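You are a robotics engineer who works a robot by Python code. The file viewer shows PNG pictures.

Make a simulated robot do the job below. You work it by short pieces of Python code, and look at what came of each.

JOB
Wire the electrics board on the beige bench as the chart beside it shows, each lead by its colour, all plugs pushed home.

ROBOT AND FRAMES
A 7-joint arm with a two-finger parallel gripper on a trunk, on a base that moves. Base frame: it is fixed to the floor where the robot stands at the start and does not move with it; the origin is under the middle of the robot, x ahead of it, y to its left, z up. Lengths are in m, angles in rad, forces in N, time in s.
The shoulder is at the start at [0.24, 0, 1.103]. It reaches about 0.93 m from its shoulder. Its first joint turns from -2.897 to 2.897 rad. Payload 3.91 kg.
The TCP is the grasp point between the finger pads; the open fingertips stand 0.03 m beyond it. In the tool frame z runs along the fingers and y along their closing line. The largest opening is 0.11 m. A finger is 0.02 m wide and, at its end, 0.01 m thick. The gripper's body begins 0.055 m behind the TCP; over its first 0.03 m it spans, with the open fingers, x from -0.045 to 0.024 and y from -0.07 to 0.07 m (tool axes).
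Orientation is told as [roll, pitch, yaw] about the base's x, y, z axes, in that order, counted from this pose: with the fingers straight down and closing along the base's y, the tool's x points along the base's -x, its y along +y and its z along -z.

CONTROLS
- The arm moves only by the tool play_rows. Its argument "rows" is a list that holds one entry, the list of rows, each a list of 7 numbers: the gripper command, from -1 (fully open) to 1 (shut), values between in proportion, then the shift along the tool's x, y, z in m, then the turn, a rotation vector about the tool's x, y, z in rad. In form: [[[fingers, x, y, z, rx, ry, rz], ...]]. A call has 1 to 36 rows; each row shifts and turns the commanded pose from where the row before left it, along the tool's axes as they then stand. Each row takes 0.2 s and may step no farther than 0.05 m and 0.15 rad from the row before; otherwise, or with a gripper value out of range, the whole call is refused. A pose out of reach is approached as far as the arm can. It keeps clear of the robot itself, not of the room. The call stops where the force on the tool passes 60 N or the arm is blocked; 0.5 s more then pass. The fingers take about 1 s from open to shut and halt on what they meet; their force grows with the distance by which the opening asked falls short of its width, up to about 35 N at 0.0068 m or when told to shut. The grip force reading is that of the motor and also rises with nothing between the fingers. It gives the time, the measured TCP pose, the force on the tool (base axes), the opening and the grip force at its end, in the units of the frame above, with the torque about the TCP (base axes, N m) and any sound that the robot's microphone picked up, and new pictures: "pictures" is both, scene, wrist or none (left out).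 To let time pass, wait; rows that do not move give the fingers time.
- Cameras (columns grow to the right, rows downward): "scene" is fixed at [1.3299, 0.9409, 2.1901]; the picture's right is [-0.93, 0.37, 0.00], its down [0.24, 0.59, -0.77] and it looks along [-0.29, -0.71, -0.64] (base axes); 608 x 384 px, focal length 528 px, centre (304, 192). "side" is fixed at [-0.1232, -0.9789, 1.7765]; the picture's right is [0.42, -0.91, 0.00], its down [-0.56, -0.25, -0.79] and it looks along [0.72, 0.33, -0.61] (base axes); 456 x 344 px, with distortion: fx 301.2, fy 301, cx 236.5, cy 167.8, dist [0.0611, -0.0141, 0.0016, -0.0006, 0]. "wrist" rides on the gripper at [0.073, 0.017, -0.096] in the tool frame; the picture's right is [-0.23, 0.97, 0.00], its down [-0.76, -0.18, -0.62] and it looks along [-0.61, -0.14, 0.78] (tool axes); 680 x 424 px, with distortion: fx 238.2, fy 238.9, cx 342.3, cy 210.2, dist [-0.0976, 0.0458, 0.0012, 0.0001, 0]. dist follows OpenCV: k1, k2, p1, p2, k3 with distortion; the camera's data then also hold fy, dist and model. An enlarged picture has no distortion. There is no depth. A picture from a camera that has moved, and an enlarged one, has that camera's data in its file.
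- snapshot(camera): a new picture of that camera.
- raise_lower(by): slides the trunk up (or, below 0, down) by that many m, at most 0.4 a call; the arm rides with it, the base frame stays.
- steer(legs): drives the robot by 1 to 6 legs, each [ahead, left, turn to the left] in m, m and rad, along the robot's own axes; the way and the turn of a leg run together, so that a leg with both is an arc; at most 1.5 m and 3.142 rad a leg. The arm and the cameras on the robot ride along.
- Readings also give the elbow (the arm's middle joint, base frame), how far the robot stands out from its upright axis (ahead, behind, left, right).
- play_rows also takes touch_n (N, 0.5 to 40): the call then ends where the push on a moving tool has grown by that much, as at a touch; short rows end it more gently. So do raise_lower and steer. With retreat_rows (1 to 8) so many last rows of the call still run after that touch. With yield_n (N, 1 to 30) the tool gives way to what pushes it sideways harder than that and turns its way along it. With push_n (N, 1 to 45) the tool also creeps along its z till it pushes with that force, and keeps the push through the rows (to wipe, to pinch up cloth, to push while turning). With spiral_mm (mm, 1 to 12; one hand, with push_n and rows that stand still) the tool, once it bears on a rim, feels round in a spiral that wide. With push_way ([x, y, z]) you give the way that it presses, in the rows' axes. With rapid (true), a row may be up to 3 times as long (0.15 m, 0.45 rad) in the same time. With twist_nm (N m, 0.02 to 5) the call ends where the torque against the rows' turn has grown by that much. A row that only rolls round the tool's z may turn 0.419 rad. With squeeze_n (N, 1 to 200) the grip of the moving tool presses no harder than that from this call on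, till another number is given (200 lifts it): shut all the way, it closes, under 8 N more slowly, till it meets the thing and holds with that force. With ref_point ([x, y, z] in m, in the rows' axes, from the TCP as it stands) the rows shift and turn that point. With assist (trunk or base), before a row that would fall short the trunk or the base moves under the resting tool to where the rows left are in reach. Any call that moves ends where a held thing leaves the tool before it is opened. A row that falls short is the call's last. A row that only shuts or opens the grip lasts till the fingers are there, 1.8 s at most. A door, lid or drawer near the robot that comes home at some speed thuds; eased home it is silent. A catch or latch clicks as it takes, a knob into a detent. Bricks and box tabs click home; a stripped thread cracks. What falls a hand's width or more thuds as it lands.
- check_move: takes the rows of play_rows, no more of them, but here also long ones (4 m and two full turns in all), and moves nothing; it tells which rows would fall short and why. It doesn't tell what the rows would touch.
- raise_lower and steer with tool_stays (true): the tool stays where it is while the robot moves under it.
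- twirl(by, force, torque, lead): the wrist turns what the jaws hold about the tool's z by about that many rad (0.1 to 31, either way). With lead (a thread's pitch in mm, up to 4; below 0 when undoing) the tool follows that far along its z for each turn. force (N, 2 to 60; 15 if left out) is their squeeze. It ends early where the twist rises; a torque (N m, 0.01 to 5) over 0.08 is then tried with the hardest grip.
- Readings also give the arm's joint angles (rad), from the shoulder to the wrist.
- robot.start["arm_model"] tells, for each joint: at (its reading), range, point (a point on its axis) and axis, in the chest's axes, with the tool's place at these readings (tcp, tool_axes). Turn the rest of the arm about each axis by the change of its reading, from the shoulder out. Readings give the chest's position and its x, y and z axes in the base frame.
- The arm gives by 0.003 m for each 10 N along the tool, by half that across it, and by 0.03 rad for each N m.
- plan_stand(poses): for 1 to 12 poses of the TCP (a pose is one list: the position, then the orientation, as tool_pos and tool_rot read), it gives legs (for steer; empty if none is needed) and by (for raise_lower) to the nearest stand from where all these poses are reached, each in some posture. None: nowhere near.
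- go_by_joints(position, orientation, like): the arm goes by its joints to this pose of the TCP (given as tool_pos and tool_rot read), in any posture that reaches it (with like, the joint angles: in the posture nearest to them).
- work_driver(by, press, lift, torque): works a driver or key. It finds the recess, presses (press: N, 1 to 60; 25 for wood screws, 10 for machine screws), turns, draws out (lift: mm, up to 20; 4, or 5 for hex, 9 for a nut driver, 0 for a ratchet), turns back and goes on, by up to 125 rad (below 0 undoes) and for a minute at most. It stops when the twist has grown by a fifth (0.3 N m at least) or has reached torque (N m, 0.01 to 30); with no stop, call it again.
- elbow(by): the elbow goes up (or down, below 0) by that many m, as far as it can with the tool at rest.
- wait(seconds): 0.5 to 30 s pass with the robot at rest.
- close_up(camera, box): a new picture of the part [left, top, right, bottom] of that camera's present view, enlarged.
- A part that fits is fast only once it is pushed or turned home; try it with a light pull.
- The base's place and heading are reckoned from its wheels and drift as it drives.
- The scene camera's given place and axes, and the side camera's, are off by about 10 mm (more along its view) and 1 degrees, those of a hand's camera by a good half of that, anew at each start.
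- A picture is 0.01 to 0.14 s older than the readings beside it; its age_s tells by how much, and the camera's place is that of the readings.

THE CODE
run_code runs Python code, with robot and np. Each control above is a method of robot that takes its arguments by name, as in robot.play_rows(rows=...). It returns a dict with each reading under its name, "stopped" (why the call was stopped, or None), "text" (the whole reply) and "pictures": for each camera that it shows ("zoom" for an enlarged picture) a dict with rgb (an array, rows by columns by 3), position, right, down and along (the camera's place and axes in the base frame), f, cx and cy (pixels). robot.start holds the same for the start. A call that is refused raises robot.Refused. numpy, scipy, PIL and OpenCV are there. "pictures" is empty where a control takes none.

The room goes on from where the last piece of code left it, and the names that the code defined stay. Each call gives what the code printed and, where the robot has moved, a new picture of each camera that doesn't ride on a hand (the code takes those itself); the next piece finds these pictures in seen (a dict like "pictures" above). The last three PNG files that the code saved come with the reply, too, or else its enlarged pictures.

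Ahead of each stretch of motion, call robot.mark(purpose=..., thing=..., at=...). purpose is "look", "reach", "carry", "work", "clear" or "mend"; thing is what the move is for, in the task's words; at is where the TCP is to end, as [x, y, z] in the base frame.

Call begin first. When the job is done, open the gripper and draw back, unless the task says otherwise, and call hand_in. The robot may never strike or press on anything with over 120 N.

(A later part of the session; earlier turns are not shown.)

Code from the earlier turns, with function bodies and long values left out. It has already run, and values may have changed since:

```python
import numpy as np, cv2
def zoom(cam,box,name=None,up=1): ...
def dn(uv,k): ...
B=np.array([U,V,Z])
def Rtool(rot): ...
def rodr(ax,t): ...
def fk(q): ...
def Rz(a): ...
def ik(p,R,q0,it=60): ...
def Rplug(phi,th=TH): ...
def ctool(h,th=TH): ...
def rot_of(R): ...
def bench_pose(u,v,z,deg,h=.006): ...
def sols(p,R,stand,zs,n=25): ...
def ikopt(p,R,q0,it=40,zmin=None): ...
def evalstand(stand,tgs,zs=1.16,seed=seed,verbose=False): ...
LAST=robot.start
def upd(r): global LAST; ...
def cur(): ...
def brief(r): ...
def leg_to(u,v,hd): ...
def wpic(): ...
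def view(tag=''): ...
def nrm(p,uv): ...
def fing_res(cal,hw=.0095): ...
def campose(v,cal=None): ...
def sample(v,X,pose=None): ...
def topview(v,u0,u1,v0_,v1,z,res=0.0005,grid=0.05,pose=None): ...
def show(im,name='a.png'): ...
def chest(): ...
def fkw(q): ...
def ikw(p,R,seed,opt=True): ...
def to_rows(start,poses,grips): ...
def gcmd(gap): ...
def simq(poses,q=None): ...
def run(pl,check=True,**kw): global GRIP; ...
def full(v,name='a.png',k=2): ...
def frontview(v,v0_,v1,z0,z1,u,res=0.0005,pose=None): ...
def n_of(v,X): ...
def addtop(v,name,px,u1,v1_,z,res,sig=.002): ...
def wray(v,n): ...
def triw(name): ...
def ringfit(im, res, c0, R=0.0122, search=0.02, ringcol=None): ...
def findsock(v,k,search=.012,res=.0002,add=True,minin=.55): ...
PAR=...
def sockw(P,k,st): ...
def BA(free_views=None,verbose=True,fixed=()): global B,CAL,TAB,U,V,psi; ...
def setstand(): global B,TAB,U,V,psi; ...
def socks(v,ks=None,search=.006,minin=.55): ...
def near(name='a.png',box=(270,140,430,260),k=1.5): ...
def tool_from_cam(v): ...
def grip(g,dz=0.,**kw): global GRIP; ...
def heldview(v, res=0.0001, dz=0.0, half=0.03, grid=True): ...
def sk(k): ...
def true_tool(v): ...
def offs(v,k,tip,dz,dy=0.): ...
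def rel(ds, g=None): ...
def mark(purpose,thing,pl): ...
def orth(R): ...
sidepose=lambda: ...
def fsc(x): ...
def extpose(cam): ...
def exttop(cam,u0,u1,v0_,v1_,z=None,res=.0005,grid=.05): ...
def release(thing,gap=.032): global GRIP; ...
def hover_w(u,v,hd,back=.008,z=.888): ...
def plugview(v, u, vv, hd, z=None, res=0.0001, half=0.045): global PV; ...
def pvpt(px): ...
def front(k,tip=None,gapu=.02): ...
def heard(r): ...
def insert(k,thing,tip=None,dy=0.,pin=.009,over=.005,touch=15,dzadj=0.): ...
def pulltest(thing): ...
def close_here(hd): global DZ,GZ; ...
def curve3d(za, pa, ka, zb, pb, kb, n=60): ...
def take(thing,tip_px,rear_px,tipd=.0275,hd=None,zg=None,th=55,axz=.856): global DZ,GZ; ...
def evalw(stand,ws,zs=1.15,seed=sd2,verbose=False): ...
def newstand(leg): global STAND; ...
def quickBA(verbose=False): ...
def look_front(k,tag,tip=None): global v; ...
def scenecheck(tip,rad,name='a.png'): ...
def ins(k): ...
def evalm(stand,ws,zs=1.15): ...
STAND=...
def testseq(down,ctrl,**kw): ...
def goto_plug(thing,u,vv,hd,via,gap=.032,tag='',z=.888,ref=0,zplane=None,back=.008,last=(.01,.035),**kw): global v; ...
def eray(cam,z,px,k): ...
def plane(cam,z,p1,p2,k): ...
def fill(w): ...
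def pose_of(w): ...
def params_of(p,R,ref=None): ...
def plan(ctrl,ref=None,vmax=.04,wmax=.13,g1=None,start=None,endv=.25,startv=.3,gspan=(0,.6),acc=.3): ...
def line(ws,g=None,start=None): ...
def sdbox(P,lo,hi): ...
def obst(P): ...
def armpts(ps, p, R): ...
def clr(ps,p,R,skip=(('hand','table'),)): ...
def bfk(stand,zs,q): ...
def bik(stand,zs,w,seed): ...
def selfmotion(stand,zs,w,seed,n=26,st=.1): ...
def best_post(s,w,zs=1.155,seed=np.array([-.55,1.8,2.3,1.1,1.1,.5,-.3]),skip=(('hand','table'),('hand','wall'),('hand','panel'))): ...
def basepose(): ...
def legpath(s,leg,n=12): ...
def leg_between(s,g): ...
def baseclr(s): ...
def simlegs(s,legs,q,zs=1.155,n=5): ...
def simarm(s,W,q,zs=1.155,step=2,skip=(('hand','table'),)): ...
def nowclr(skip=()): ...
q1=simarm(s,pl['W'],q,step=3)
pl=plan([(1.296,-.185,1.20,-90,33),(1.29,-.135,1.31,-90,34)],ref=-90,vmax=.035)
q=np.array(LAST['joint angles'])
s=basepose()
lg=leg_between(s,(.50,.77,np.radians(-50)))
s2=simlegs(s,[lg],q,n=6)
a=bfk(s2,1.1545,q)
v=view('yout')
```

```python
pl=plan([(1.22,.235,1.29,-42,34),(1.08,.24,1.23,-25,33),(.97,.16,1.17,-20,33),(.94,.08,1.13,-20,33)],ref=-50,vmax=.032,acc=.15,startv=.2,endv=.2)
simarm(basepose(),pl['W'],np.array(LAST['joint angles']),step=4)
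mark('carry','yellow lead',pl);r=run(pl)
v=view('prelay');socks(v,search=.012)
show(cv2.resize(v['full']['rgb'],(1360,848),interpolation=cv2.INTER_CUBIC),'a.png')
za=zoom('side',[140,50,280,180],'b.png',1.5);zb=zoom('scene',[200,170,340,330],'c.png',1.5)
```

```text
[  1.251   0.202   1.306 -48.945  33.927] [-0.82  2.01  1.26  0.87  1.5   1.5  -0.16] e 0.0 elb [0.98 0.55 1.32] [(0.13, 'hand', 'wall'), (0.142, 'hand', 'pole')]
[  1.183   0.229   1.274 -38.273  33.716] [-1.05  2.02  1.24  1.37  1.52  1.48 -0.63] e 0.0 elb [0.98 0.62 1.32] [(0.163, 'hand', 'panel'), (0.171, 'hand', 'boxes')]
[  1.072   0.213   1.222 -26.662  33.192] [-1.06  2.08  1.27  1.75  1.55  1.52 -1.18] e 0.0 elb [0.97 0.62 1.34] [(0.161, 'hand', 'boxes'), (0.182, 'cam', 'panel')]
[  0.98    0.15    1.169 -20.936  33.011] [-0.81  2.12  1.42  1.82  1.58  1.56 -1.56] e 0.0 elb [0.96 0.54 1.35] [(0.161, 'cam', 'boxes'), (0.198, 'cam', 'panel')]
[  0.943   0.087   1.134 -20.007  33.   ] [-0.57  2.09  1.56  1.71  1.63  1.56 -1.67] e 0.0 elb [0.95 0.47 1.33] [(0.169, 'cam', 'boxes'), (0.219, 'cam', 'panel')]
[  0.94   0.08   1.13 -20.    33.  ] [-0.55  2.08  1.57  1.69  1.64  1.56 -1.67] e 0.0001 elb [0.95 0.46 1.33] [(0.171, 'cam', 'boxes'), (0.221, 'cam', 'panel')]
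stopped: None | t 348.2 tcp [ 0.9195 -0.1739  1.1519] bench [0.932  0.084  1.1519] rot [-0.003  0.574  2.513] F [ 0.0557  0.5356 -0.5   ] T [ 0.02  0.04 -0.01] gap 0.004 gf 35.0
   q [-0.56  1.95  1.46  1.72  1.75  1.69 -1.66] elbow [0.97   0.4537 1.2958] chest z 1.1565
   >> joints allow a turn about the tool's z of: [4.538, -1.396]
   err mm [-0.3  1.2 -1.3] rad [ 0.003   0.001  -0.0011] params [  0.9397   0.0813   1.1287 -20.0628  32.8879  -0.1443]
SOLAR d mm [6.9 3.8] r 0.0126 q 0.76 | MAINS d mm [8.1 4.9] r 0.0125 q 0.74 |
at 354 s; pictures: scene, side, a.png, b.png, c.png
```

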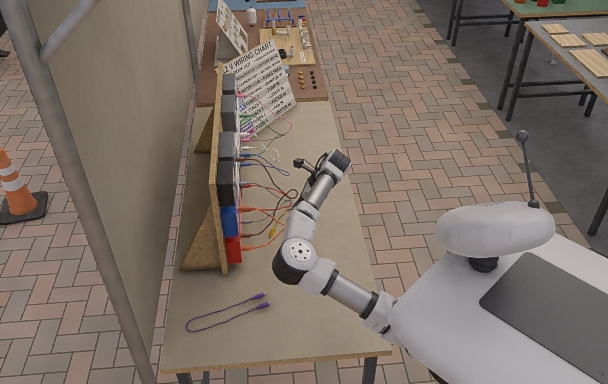

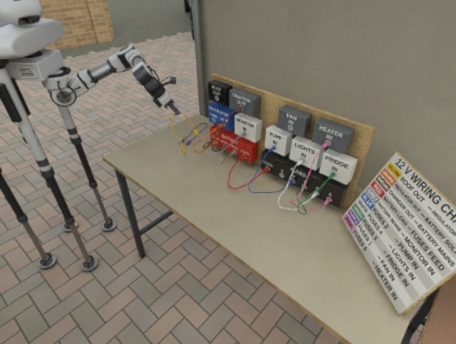

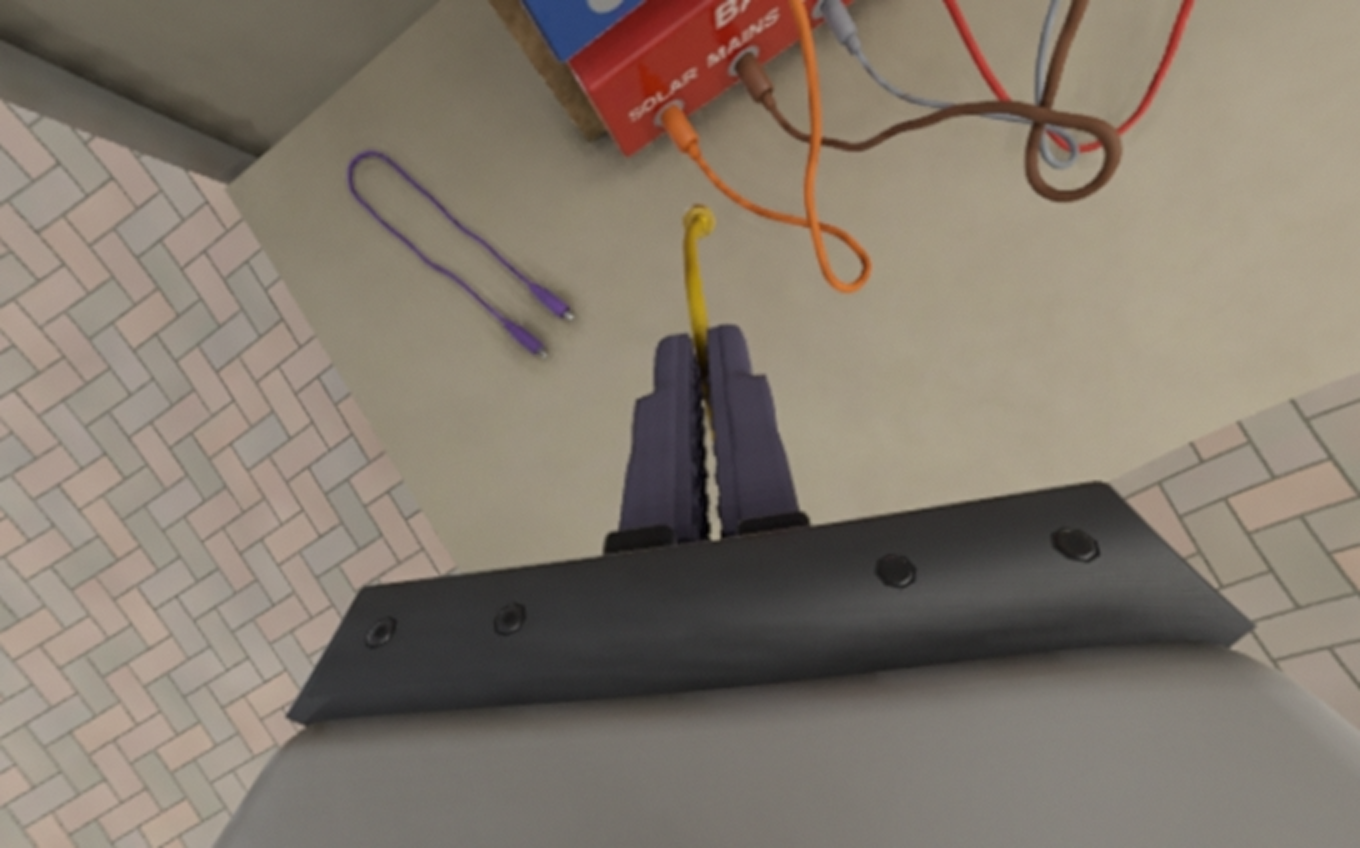

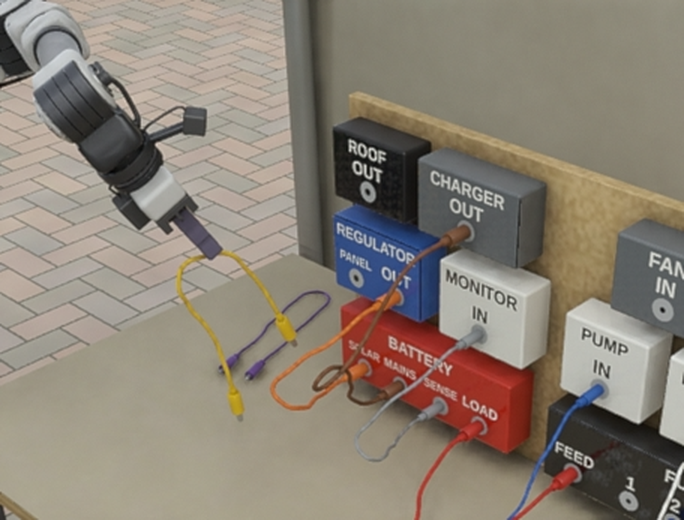

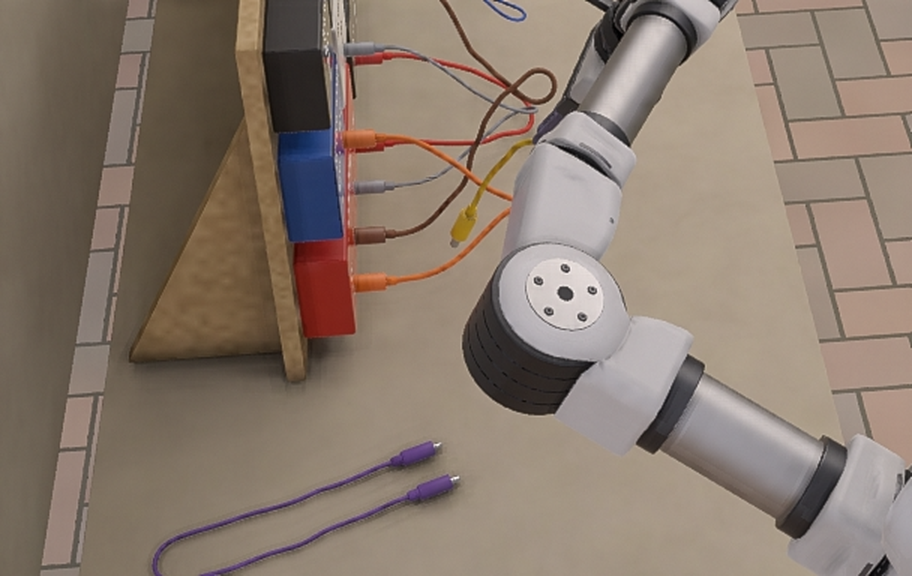

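```python
quickBA();print(PAR['st%d'%STAND]);OFF=np.array([PAR['st%d'%STAND][1]-1.121,PAR['st%d'%STAND][2]-.0009,0])
w=params_of(*cur(),ref=0);print(w)
h=np.radians(w[3]);nv=np.array([-np.sin(h),np.cos(h),0])
for nm,px in [('long tip',(241,420)),('long rear',(232,388)),('short tip',(297,346)),('short rear',(276,312)),('bend',(180,283))]:
    t,d=eray('side',za,px,1.5);k=((w[:3]-t)@nv)/(d@nv);X=t+k*d;print(nm,X,'ahead',round((X-w[:3])@np.array([np.cos(h),np.sin(h),0]),3),'down',round(w[2]-X[2],3))
t1,d1=eray('side',za,(297,346),1.5);t2,d2=eray('scene',zb,(453,247),1.5)
k=np.linalg.lstsq(np.c_[d1,-d2],t2-t1,rcond=None)[0];print(t1+k[0]*d1,t2+k[1]*d2)
```

```text
[-0.2682  1.1292  0.0073]
[  0.9404   0.0732   1.1287 -20.5532  32.8879  -0.1443]
long tip [0.9581 0.0665 0.8852] ahead 0.019 down 0.244
long rear [0.9514 0.0691 0.9362] ahead 0.012 down 0.193
short tip [1.0358 0.0374 0.9729] ahead 0.102 down 0.156
short rear [1.0131 0.0459 1.0281] ahead 0.078 down 0.101
bend [0.9066 0.0859 1.0955] ahead -0.036 down 0.033
[1.0352 0.0368 0.9734] [1.0332 0.0378 0.9724]
at 354 s; pictures: none, as the robot has not moved
```

```python
pl=plan([(.94,.074,1.10,-20,33),(.932,.10,1.075,-20,33),(.908,.185,1.01,-20,32),(.885,.275,.93,-20,31),(.872,.322,.885,-20,30),(.87,.328,.862,-20,30)],ref=-20,vmax=.024,startv=.3,endv=.2)
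simarm(basepose(),pl['W'],np.array(LAST['joint angles']),step=5)
mark('carry','yellow lead',pl);r=run(pl)
v=view('laid')
show(cv2.resize(v['full']['rgb'],(1360,848),interpolation=cv2.INTER_CUBIC),'a.png')
show(exttop('side',.75,1.15,-.02,.45,z=TAB+.005,res=.0005),'b.png');za=zoom('side',[110,80,250,190],'c.png',1.5)
```

```text
[  0.94    0.074   1.118 -20.361  32.926] [-0.54  1.94  1.47  1.72  1.77  1.68 -1.68] e 0.0001 elb [0.97 0.45 1.29] [(0.171, 'cam', 'boxes'), (0.221, 'cam', 'panel')]
[  0.919   0.147   1.039 -20.     32.442] [-0.7   1.86  1.53  2.05  1.83  1.65 -1.88] e 0.0 elb [1.   0.49 1.26] [(0.202, 'cam', 'boxes'), (0.243, 'cam', 'panel')]
[  0.895   0.236   0.964 -20.     31.408] [-0.85  1.79  1.64  2.37  1.95  1.63 -2.07] e 0.0 elb [1.02 0.54 1.23] [(0.204, 'wrist', 'table'), (0.261, 'cam', 'boxes')]
[  0.873   0.318   0.883 -20.     30.124] [-0.95  1.7   1.89  2.57  2.2   1.6  -2.21] e 0.0066 elb [1.03 0.58 1.19] [(0.124, 'wrist', 'table'), (0.32, 'cam', 'boxes')]
[  0.87    0.328   0.862 -20.     30.   ] [-0.95  1.66  1.97  2.57  2.27  1.6  -2.23] e 0.0094 elb [1.03 0.58 1.17] [(0.102, 'wrist', 'table'), (0.327, 'cam', 'boxes')]
NOT RUN: would fall short: row 16, 17 (row 16: joint 4 at its end (1 is at the shoulder); short by 0.023 m and 0.0 rad; the last pose is in reach with the trunk moved by -0.25 m; with assist the robot looks for a place from which the rows are in reach)
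at 354 s; pictures: scene, side, a.png, b.png, c.png
```

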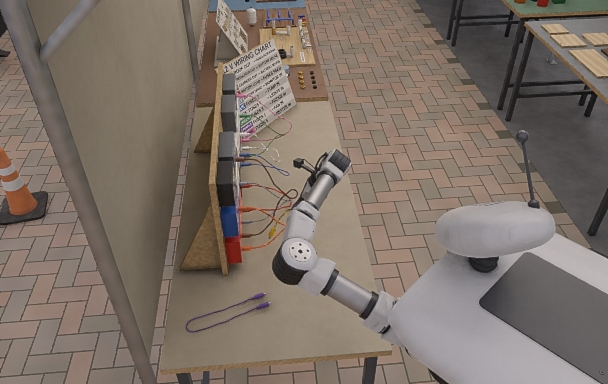

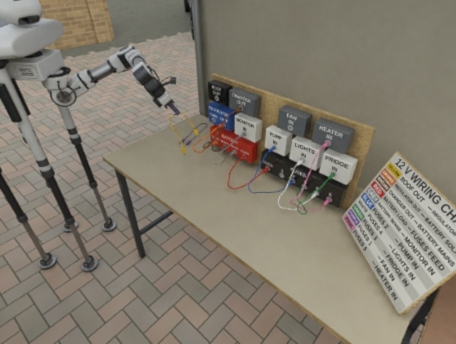

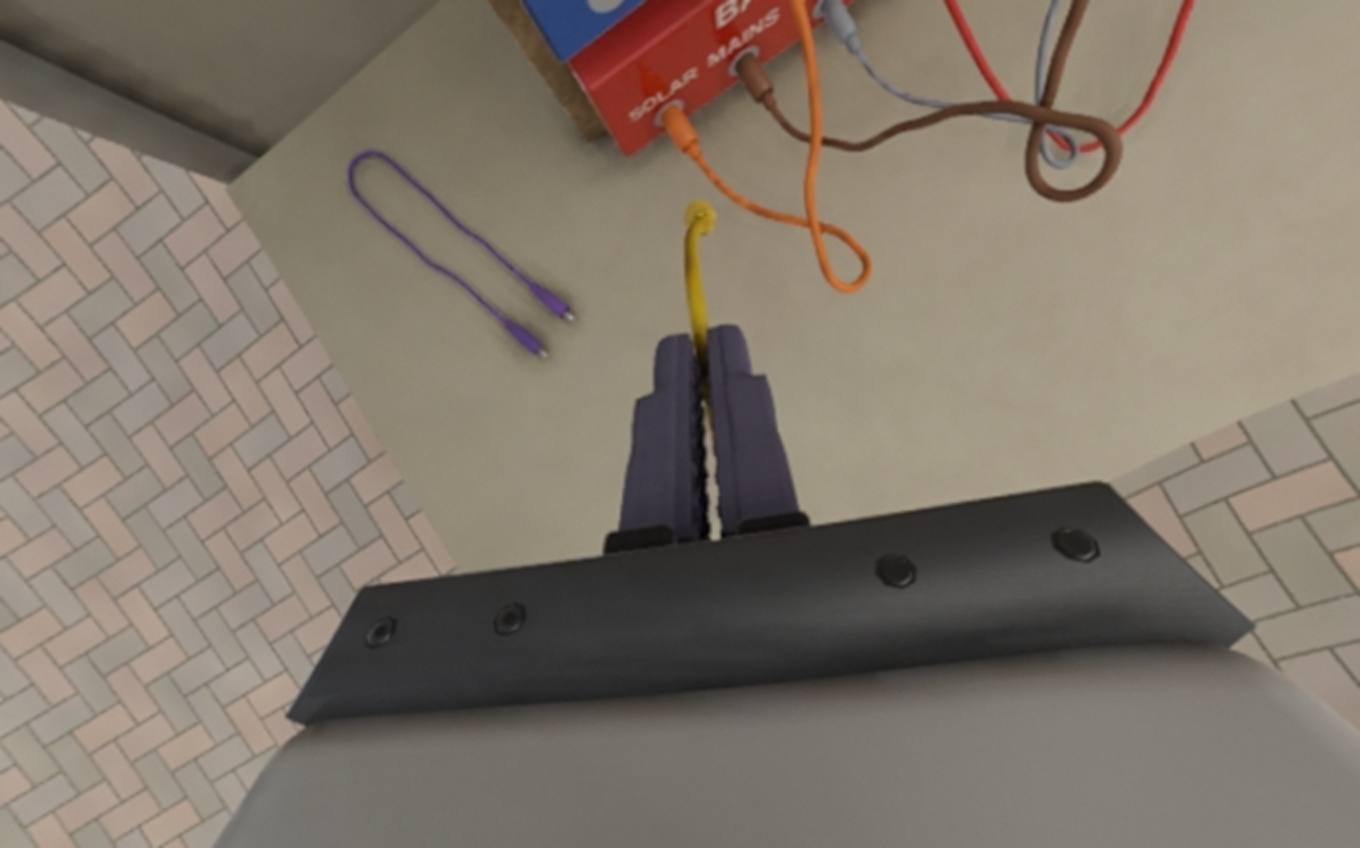

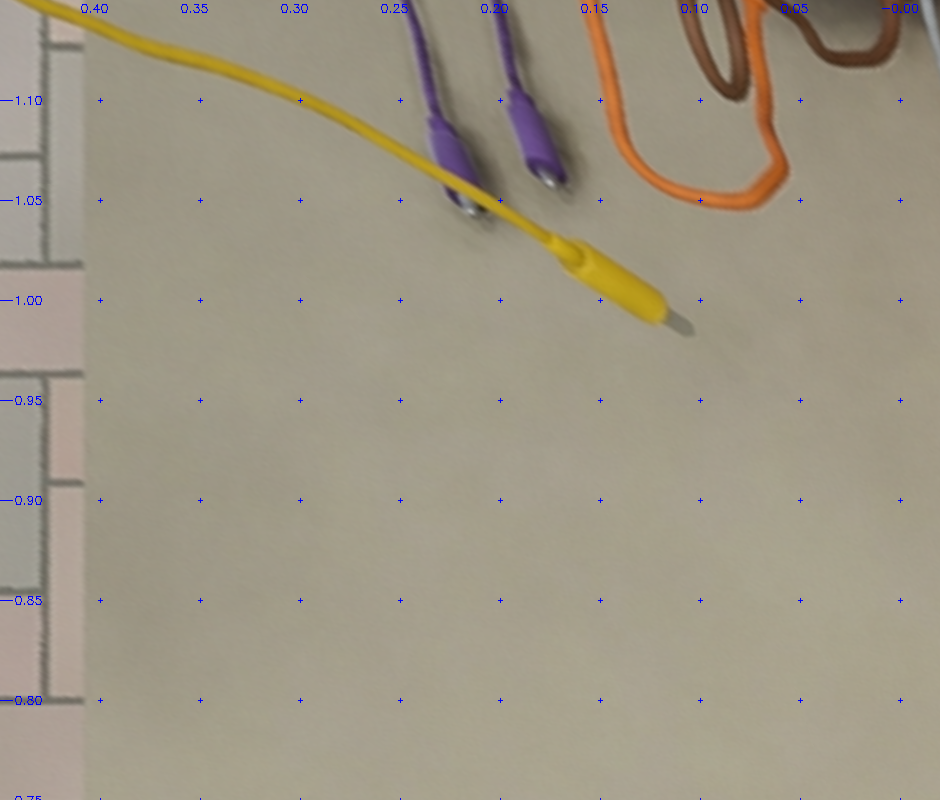

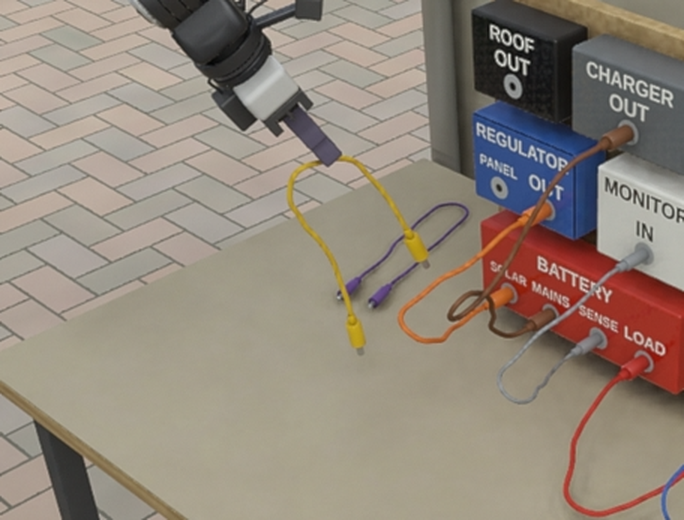

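```python
pl=plan([(.94,.073,1.10,-20,33),(.932,.095,1.075,-19,33),(.905,.17,1.01,-16,32),(.88,.255,.93,-12,31),(.865,.296,.885,-9,30),(.862,.301,.862,-8,30)],ref=-20,vmax=.024,startv=.3,endv=.2)
simarm(basepose(),pl['W'],np.array(LAST['joint angles']),step=5)
mark('carry','yellow lead',pl);r=run(pl)
if r is not None:
    v=view('laid')
    show(cv2.resize(v['full']['rgb'],(1360,848),interpolation=cv2.INTER_CUBIC),'a.png')
    show(exttop('side',.75,1.15,-.02,.45,z=TAB+.005,res=.0005),'b.png');za=zoom('side',[110,80,250,190],'c.png',1.5)
```

```text
[  0.94    0.074   1.119 -20.347  32.925] [-0.54  1.94  1.47  1.71  1.77  1.68 -1.67] e 0.0001 elb [0.97 0.45 1.29] [(0.171, 'cam', 'boxes'), (0.222, 'cam', 'panel')]
[  0.917   0.137   1.039 -17.306  32.437] [-0.65  1.86  1.54  2.01  1.82  1.67 -1.92] e 0.0 elb [1.   0.48 1.26] [(0.199, 'cam', 'boxes'), (0.242, 'cam', 'panel')]
[  0.89    0.219   0.963 -13.623  31.396] [-0.76  1.79  1.65  2.29  1.91  1.68 -2.17] e 0.0 elb [1.01 0.51 1.23] [(0.204, 'wrist', 'table'), (0.254, 'cam', 'boxes')]
[ 0.866  0.293  0.882 -8.998 30.115] [-0.81  1.69  1.87  2.48  2.09  1.69 -2.42] e 0.0 elb [1.02 0.53 1.19] [(0.124, 'wrist', 'table'), (0.313, 'cam', 'boxes')]
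[ 0.862  0.301  0.862 -8.    30.   ] [-0.8   1.66  1.93  2.48  2.14  1.69 -2.47] e 0.0001 elb [1.02 0.53 1.17] [(0.104, 'wrist', 'table'), (0.313, 'elbow', 'pole')]
stopped: None | t 358.2 tcp [0.9033 0.0624 0.8848] bench [0.8545 0.2996 0.8848] rot [0.003 0.524 2.737] F [0.0603 0.5351 0.    ] T [ 0.   -0.01  0.  ] gap 0.0039 gf 35.1
   q [-0.81  1.64  1.94  2.49  2.16  1.7  -2.47] elbow [1.0257 0.5272 1.1667] chest z 1.1566
   >> joints allow a turn about the tool's z of: [5.76, -0.698]
   err mm [-0.6 -2.4 -0.8] rad [-0.0026 -0.      0.0018] params [ 0.8614  0.2986  0.8612 -7.8983 30.0231  0.1488]
at 358 s; pictures: scene, side, a.png, b.png, c.png
```

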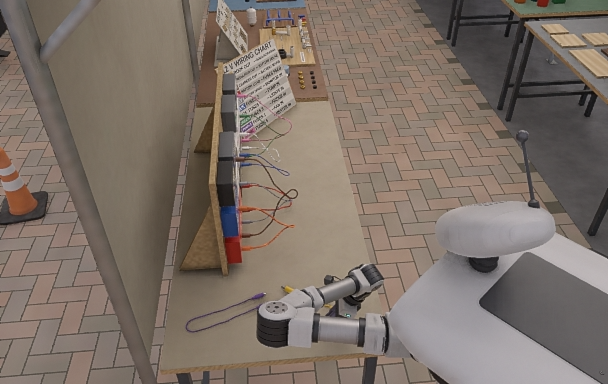

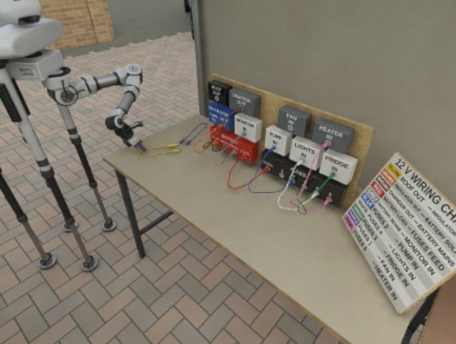

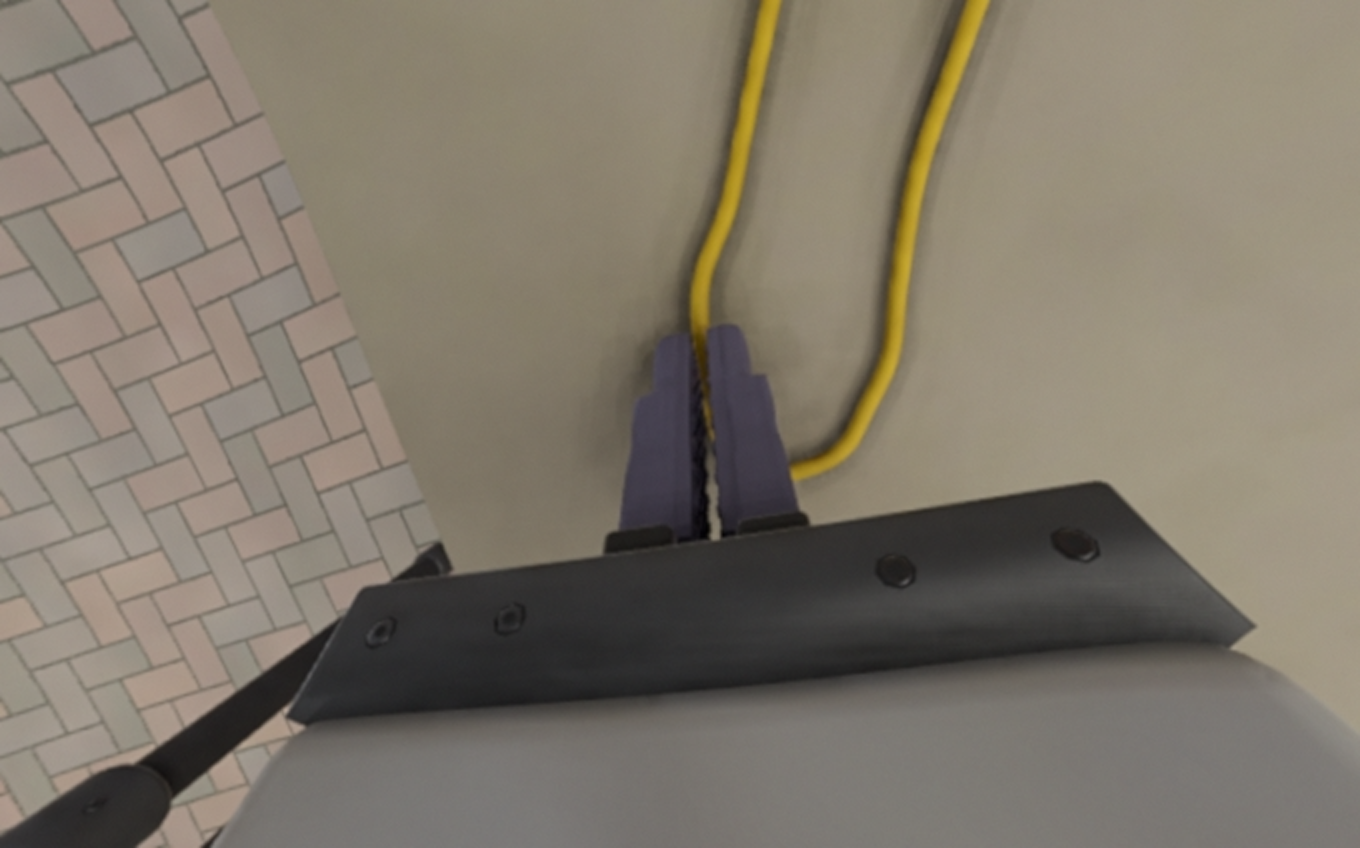

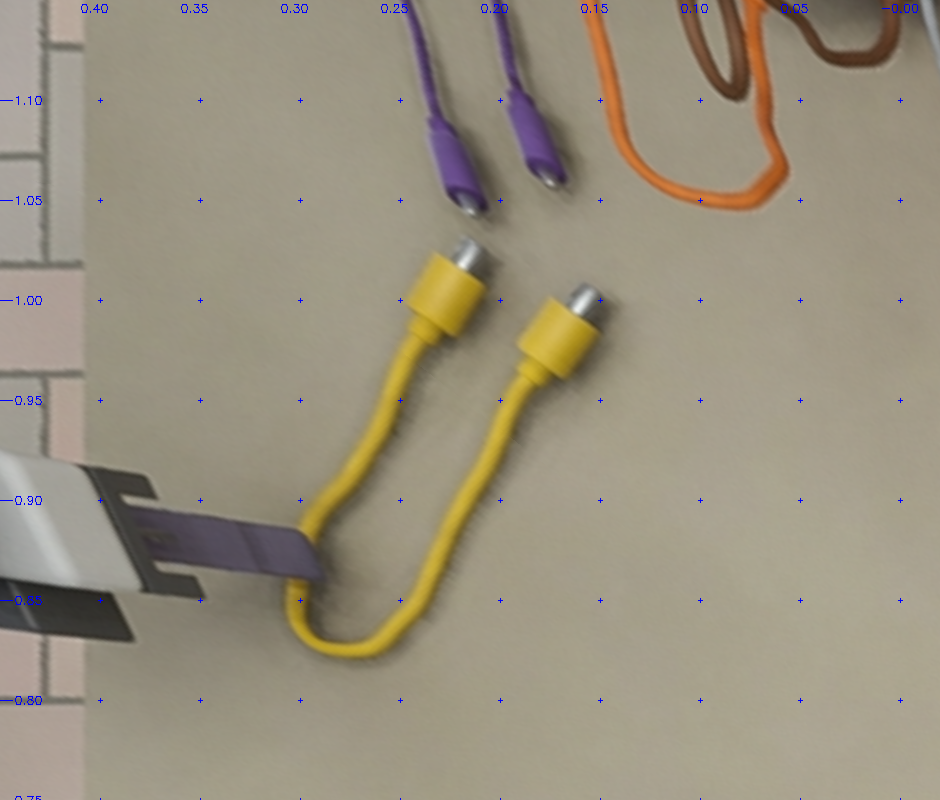

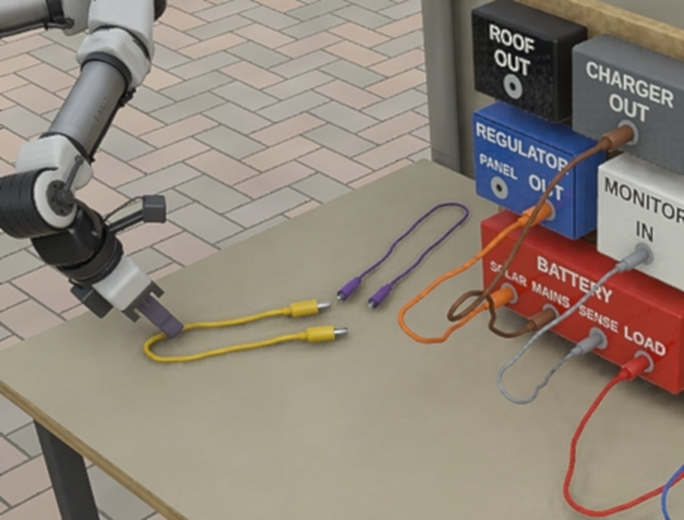

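```python
robot.mark(purpose='clear',thing='yellow lead',at=[float(x) for x in cur()[0]])
g=gcmd(.026);r=upd(robot.play_rows(rows=[[[g,0,0,0,0,0,0]]]));GRIP=g;print(r['finger_gap'])
goto_plug('yellow lead',.975,.172,-28,[(.864,.298,.90,-9,32),(.905,.24,.94,-18,45)],gap=.036,tag='y1',z=.892,ref=-10,zplane=TAB+.008,gspan=(.3,.8))
```

```text
0.0255
8 rows; sim end [-0.71  1.78  2.08  2.26  2.61  1.53 -2.2   0.  ]
stopped: None | t 361.4 tcp [ 0.9693 -0.0744  0.9098] bench [0.9544 0.1852 0.9098] rot [0.    0.962 2.384] F [ 0.1229 -0.0699 -0.7   ] T [-0.02 -0.02  0.02] gap 0.0357 gf 0.1
   q [-0.71  1.78  2.08  2.26  2.61  1.54 -2.19] elbow [1.0116 0.4948 1.2095] chest z 1.1542
   >> joints allow a turn about the tool's z of: [5.585, -1.222]
   err mm [ 0.8  1.8 -0.6] rad [-0.001  -0.0018 -0.0007] params [  0.9688   0.1775   0.8914 -28.0377  55.1185   0.    ]
at 361 s; pictures: scene, side, a.png
```

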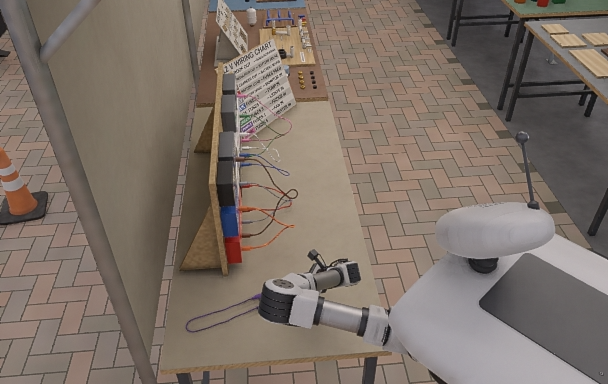

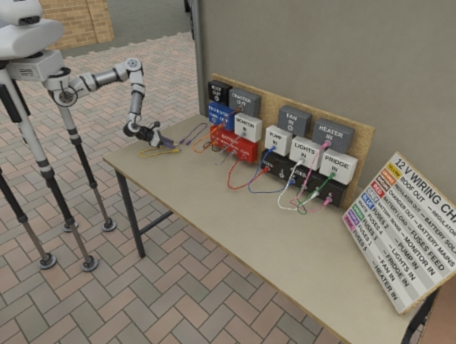

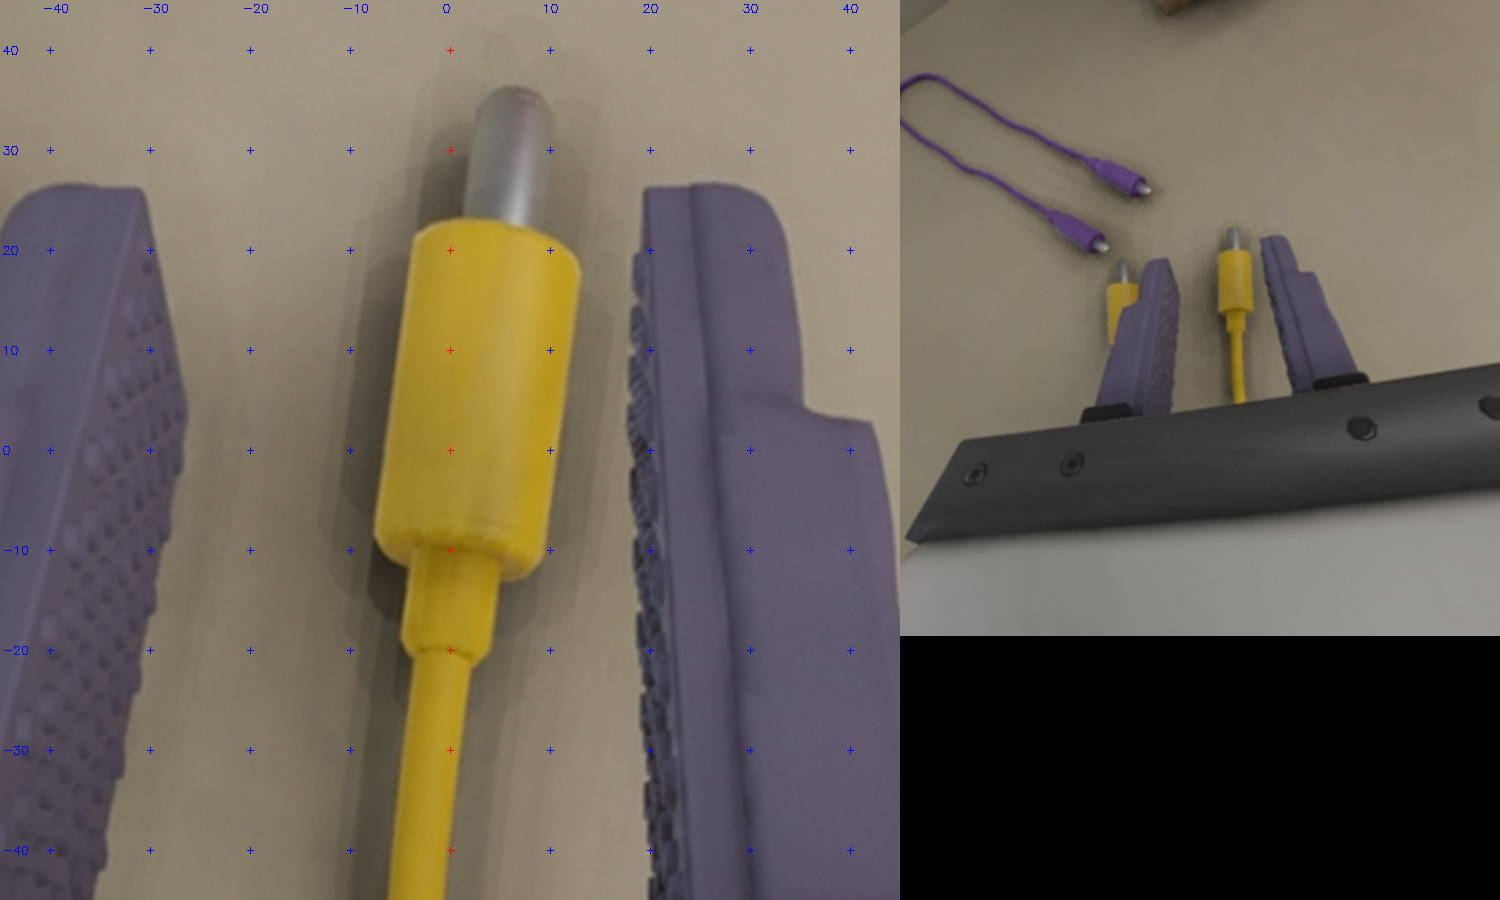

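```python
ok=take('yellow lead',(516,90),(445,655),tipd=.0355,hd=-32,axz=.858);print(ok)
f=front('PANEL',tip=.035);print(f)
w=params_of(*cur(),ref=0)
pl=plan([(w[0]-.003,w[1]-.002,.90,-32),(.94,.10,.98,-18),(.96,.04,1.05,-4),(1.03,f[1],f[2],0),f],ref=-30,vmax=.035)
simarm(basepose(),pl['W'],np.array(LAST['joint angles']),step=3)
show(cv2.resize(wpic()['rgb'],(1360,848),interpolation=cv2.INTER_CUBIC))
```

```text
plug [0.9747 0.1697] -35.2
stopped: None | t 363.5 tcp [ 0.9741 -0.0847  0.8771] bench [0.9617 0.1765 0.8771] rot [-0.003  0.963  2.316] F [0.3761 0.5182 0.3   ] T [-0.02 -0.04 -0.02] gap 0.0357 gf 0.1
   q [-0.71  1.74  2.16  2.21  2.72  1.45 -2.18] elbow [1.0172 0.495  1.1944] chest z 1.1549
   >> joints allow a turn about the tool's z of: [5.585, -1.047]
   err mm [ 0.9 -1.8  0.7] rad [-0.0002 -0.0035  0.0036] params [  0.9756   0.1679   0.8588 -31.7927  55.176   -0.0982]
gap 0.0154 grip z 0.8582 0.8585 0.8581 DZ -0.0002
True
(np.float64(1.074165048486279), np.float64(0.022531404999627462), np.float64(1.0384344925632951), 0)
[  0.974   0.166   0.873 -31.813  55.042] [-0.7   1.76  2.12  2.21  2.68  1.45 -2.17] e 0.0 elb [1.01 0.5  1.2 ] [(0.072, 'wrist', 'table'), (0.222, 'cam', 'boxes')]
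[  0.956   0.125   0.949 -23.258  55.001] [-0.58  1.82  1.92  2.12  2.39  1.61 -2.13] e 0.0 elb [0.99 0.45 1.23] [(0.148, 'wrist', 'table'), (0.219, 'cam', 'boxes')]
[ 0.958  0.063  1.021 -9.271 55.   ] [-0.38  1.85  1.8   1.78  2.17  1.78 -2.08] e 0.0 elb [0.96 0.39 1.25] [(0.205, 'cam', 'boxes'), (0.22, 'wrist', 'table')]
[ 1.039  0.025  1.039 -0.475 55.   ] [-0.31  1.83  1.83  1.41  2.16  1.72 -1.94] e 0.0 elb [0.94 0.37 1.24] [(0.122, 'cam', 'boxes'), (0.172, 'cam', 'panel')]
[ 1.074  0.023  1.038  0.    55.   ] [-0.32  1.82  1.84  1.34  2.18  1.66 -1.88] e 0.0 elb [0.95 0.37 1.23] [(0.087, 'cam', 'boxes'), (0.137, 'cam', 'panel')]
at 364 s; pictures: scene, side, a.png
```

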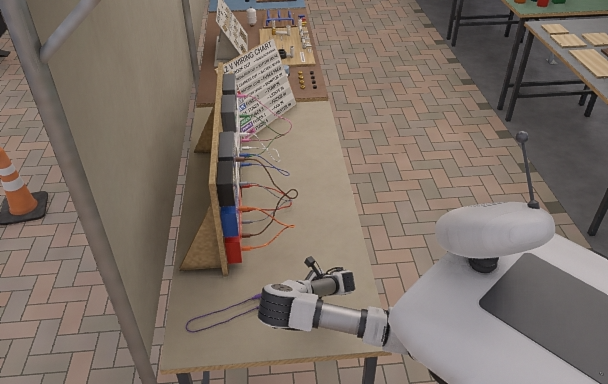

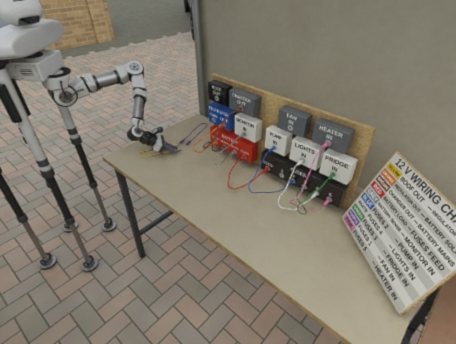

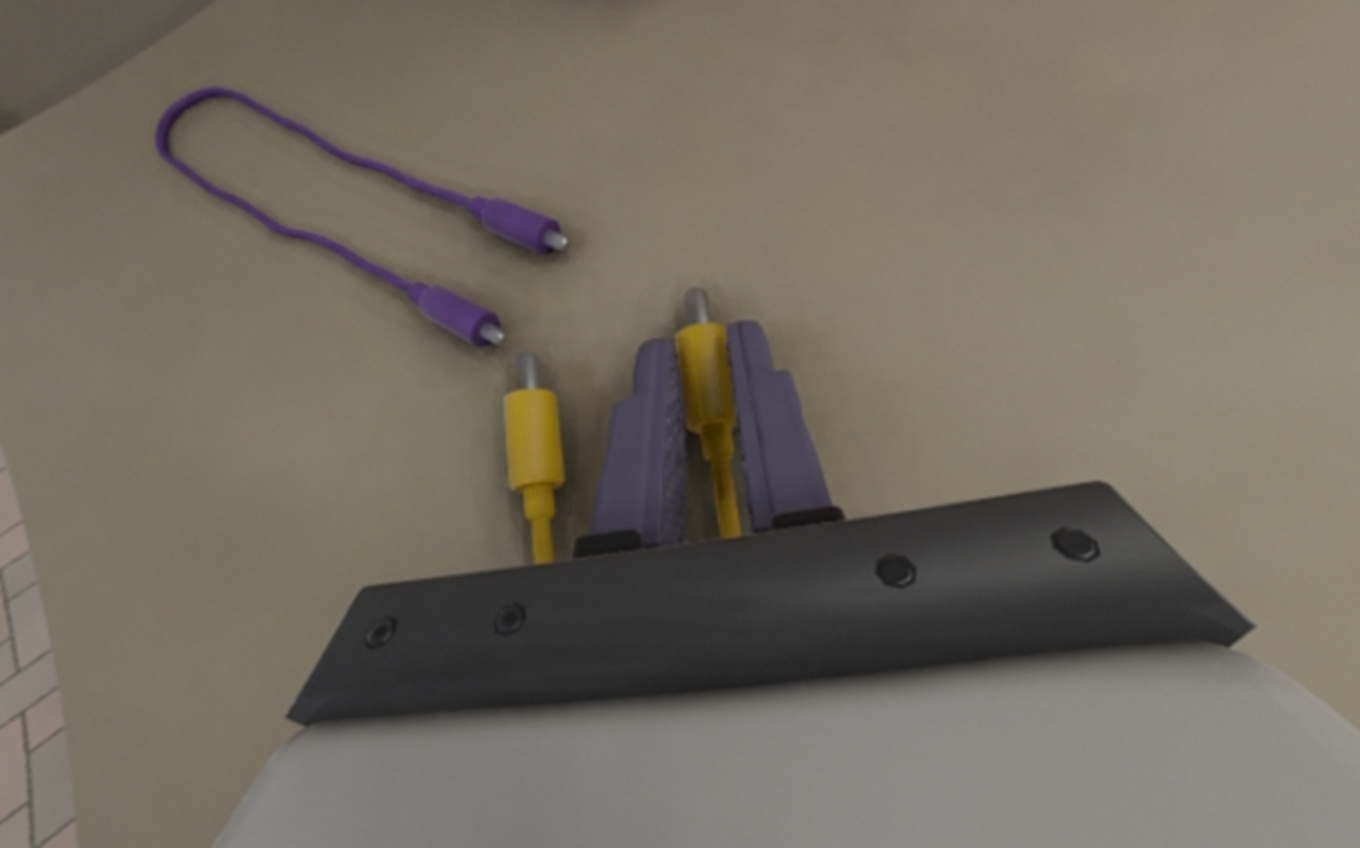

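```python
f=front('PANEL',tip=.035,gapu=.023)
pl=plan([(w[0]-.003,w[1]-.002,.90,-32),(.935,.10,.98,-18),(.955,.045,1.05,-4),(1.03,f[1],f[2],0),f],ref=-30,vmax=.035)
mark('carry','yellow lead',pl);r=run(pl)
if r is not None:
    v=view('panel0');socks(v,search=.012);quickBA();look_front('PANEL','panel',tip=.035)
    za=zoom('side',[130,60,270,190],'b.png',1.5)
```

```text
stopped: None | t 367.1 tcp [ 1.0231 -0.2565  1.0597] bench [1.0545 0.0238 1.0597] rot [-0.005  0.959  2.869] F [ 0.3423 -0.1133 -1.1   ] T [-0.01 -0.01  0.04] gap 0.0154 gf 34.7
   q [-0.34  1.83  1.84  1.37  2.17  1.68 -1.89] elbow [0.9492 0.3741 1.237 ] chest z 1.1549
   >> joints allow a turn about the tool's z of: [4.887, -1.396]
   err mm [-0.4  1.3  2.9] rad [ 0.0029  0.0009 -0.0003] params [ 1.0708  0.0239  1.0413 -0.0147 54.947  -0.1645]
PANEL d mm [-0.4 -0.9] r 0.0126 q 1.0 | REGOUT d mm [-0.6 -0.9] r 0.0126 q 0.75 | SOLAR d mm [-3.6  6.5] r 0.0129 q 0.25 | MAINS d mm [-0.5 -2. ] r 0.0128 q 0.74 | SENSE d mm [-0.9 -2. ] r 0.0128 q 0.79 | LOAD d mm [-1.  -1.4] r 0.0127 q 0.71 | 
cam params [ 1.0711  0.023   1.039   0.0296 54.844  -0.217 ]
PANEL d mm [-0.  -0.5] r 0.0126 q 1.0 | REGOUT d mm [-0.1 -0.6] r 0.0126 q 0.75 | SOLAR d mm [-3.2  5.4] r 0.013 q 0.22 | MAINS d mm [ 0.1 -1.5] r 0.0127 q 0.74 | SENSE d mm [-0.3 -1.6] r 0.0128 q 0.79 | LOAD d mm [-0.3 -1.2] r 0.0127 q 0.71 | 
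socket - tip (u,v,z) mm [22.6 -1.7 -0.6] axis [ 1.      0.0006 -0.0018]
at 367 s; pictures: scene, side, a.png, b.png
```

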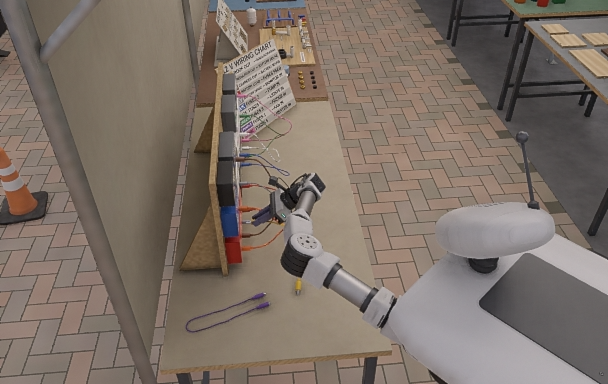

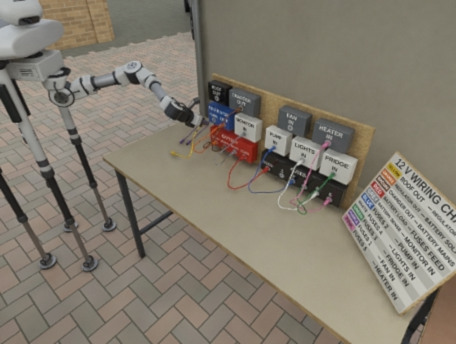

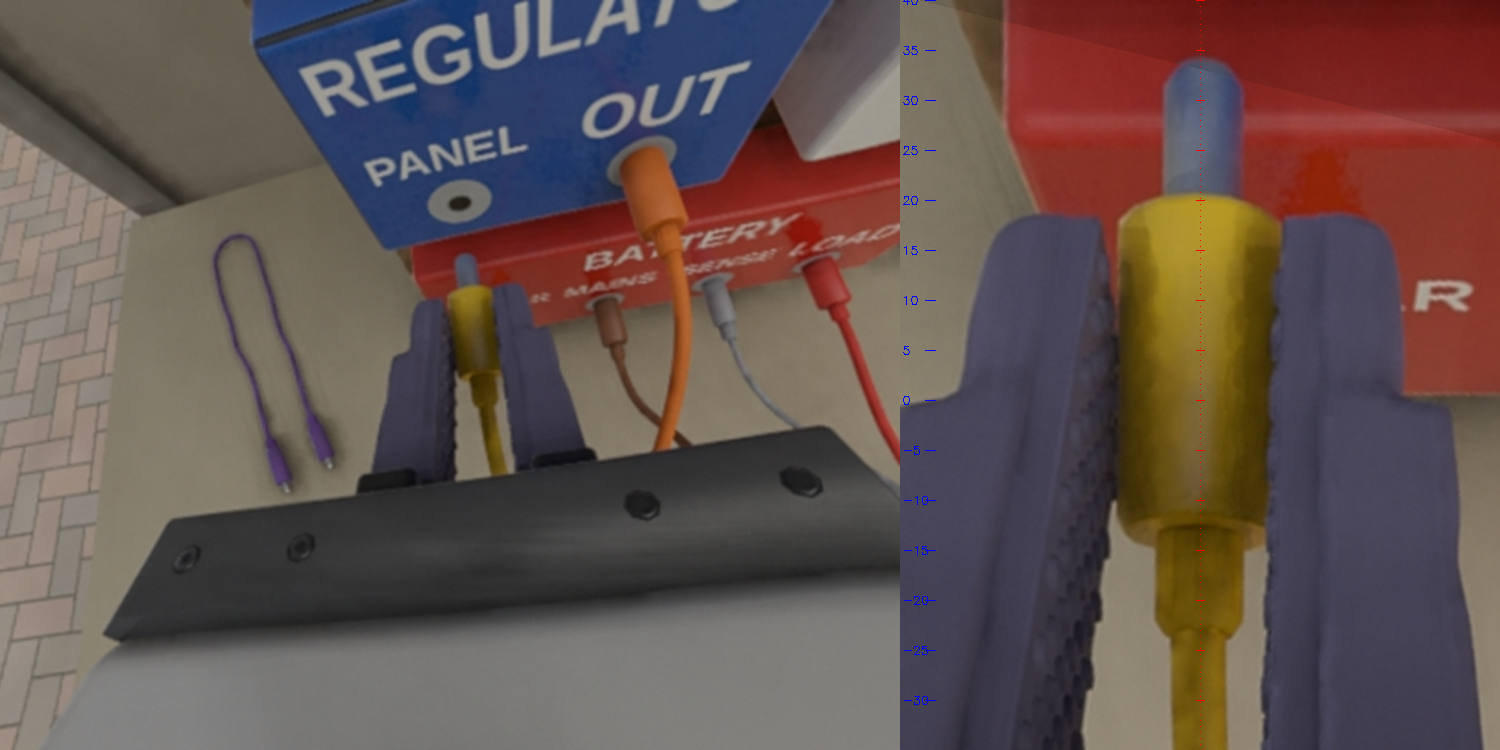

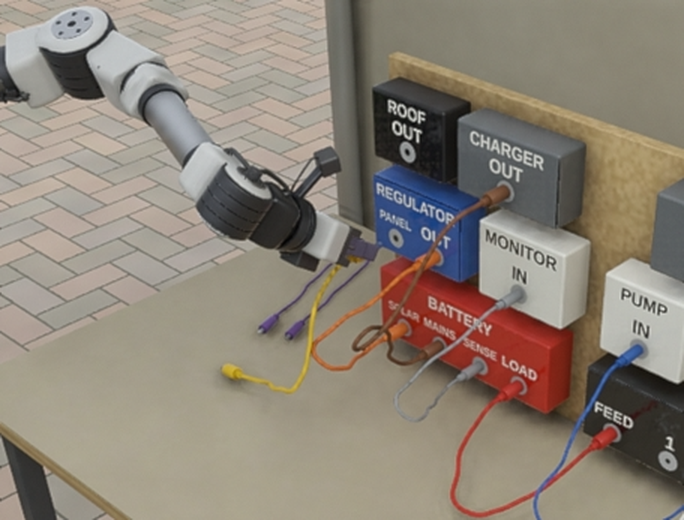

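```python
ok=insert('PANEL','yellow lead',tip=.0337,dy=-0.0003,pin=.016,touch=22,dzadj=-.0003);print(ok)
show(cv2.resize(wpic()['rgb'],(1360,848),interpolation=cv2.INTER_CUBIC))
za=zoom('side',[140,100,230,180],'b.png',1.5);zb=zoom('scene',[240,220,340,320],'c.png',1.5)
```

```text
socket - tip (u,v,z) mm [23.9 -2.  -0.6] axis [ 1.      0.0006 -0.0018]
stopped: None | t 370.8 tcp [ 1.0639 -0.2695  1.0585] bench [1.0973 0.0214 1.0585] rot [-0.008  0.955  2.873] F [-9.9769  3.486   1.5   ] T [0.06 0.09 0.19] gap 0.0154 gf 34.9
   q [-0.35  1.81  1.85  1.26  2.18  1.6  -1.81] elbow [0.9526 0.3735 1.2304] chest z 1.155
   >> joints allow a turn about the tool's z of: [4.887, -1.396]
   >> heard: snap
   err mm [-2.1  0.3 -0.3] rad [0.0017 0.004  0.0065] params 
depth mm 18.9 of 16.0 ['heard: snap']
pull: F [-0.7698  2.3916  1.85  ] moved mm 0.0 [] None
False
at 372 s; pictures: scene, side, a.png, b.png, c.png
```

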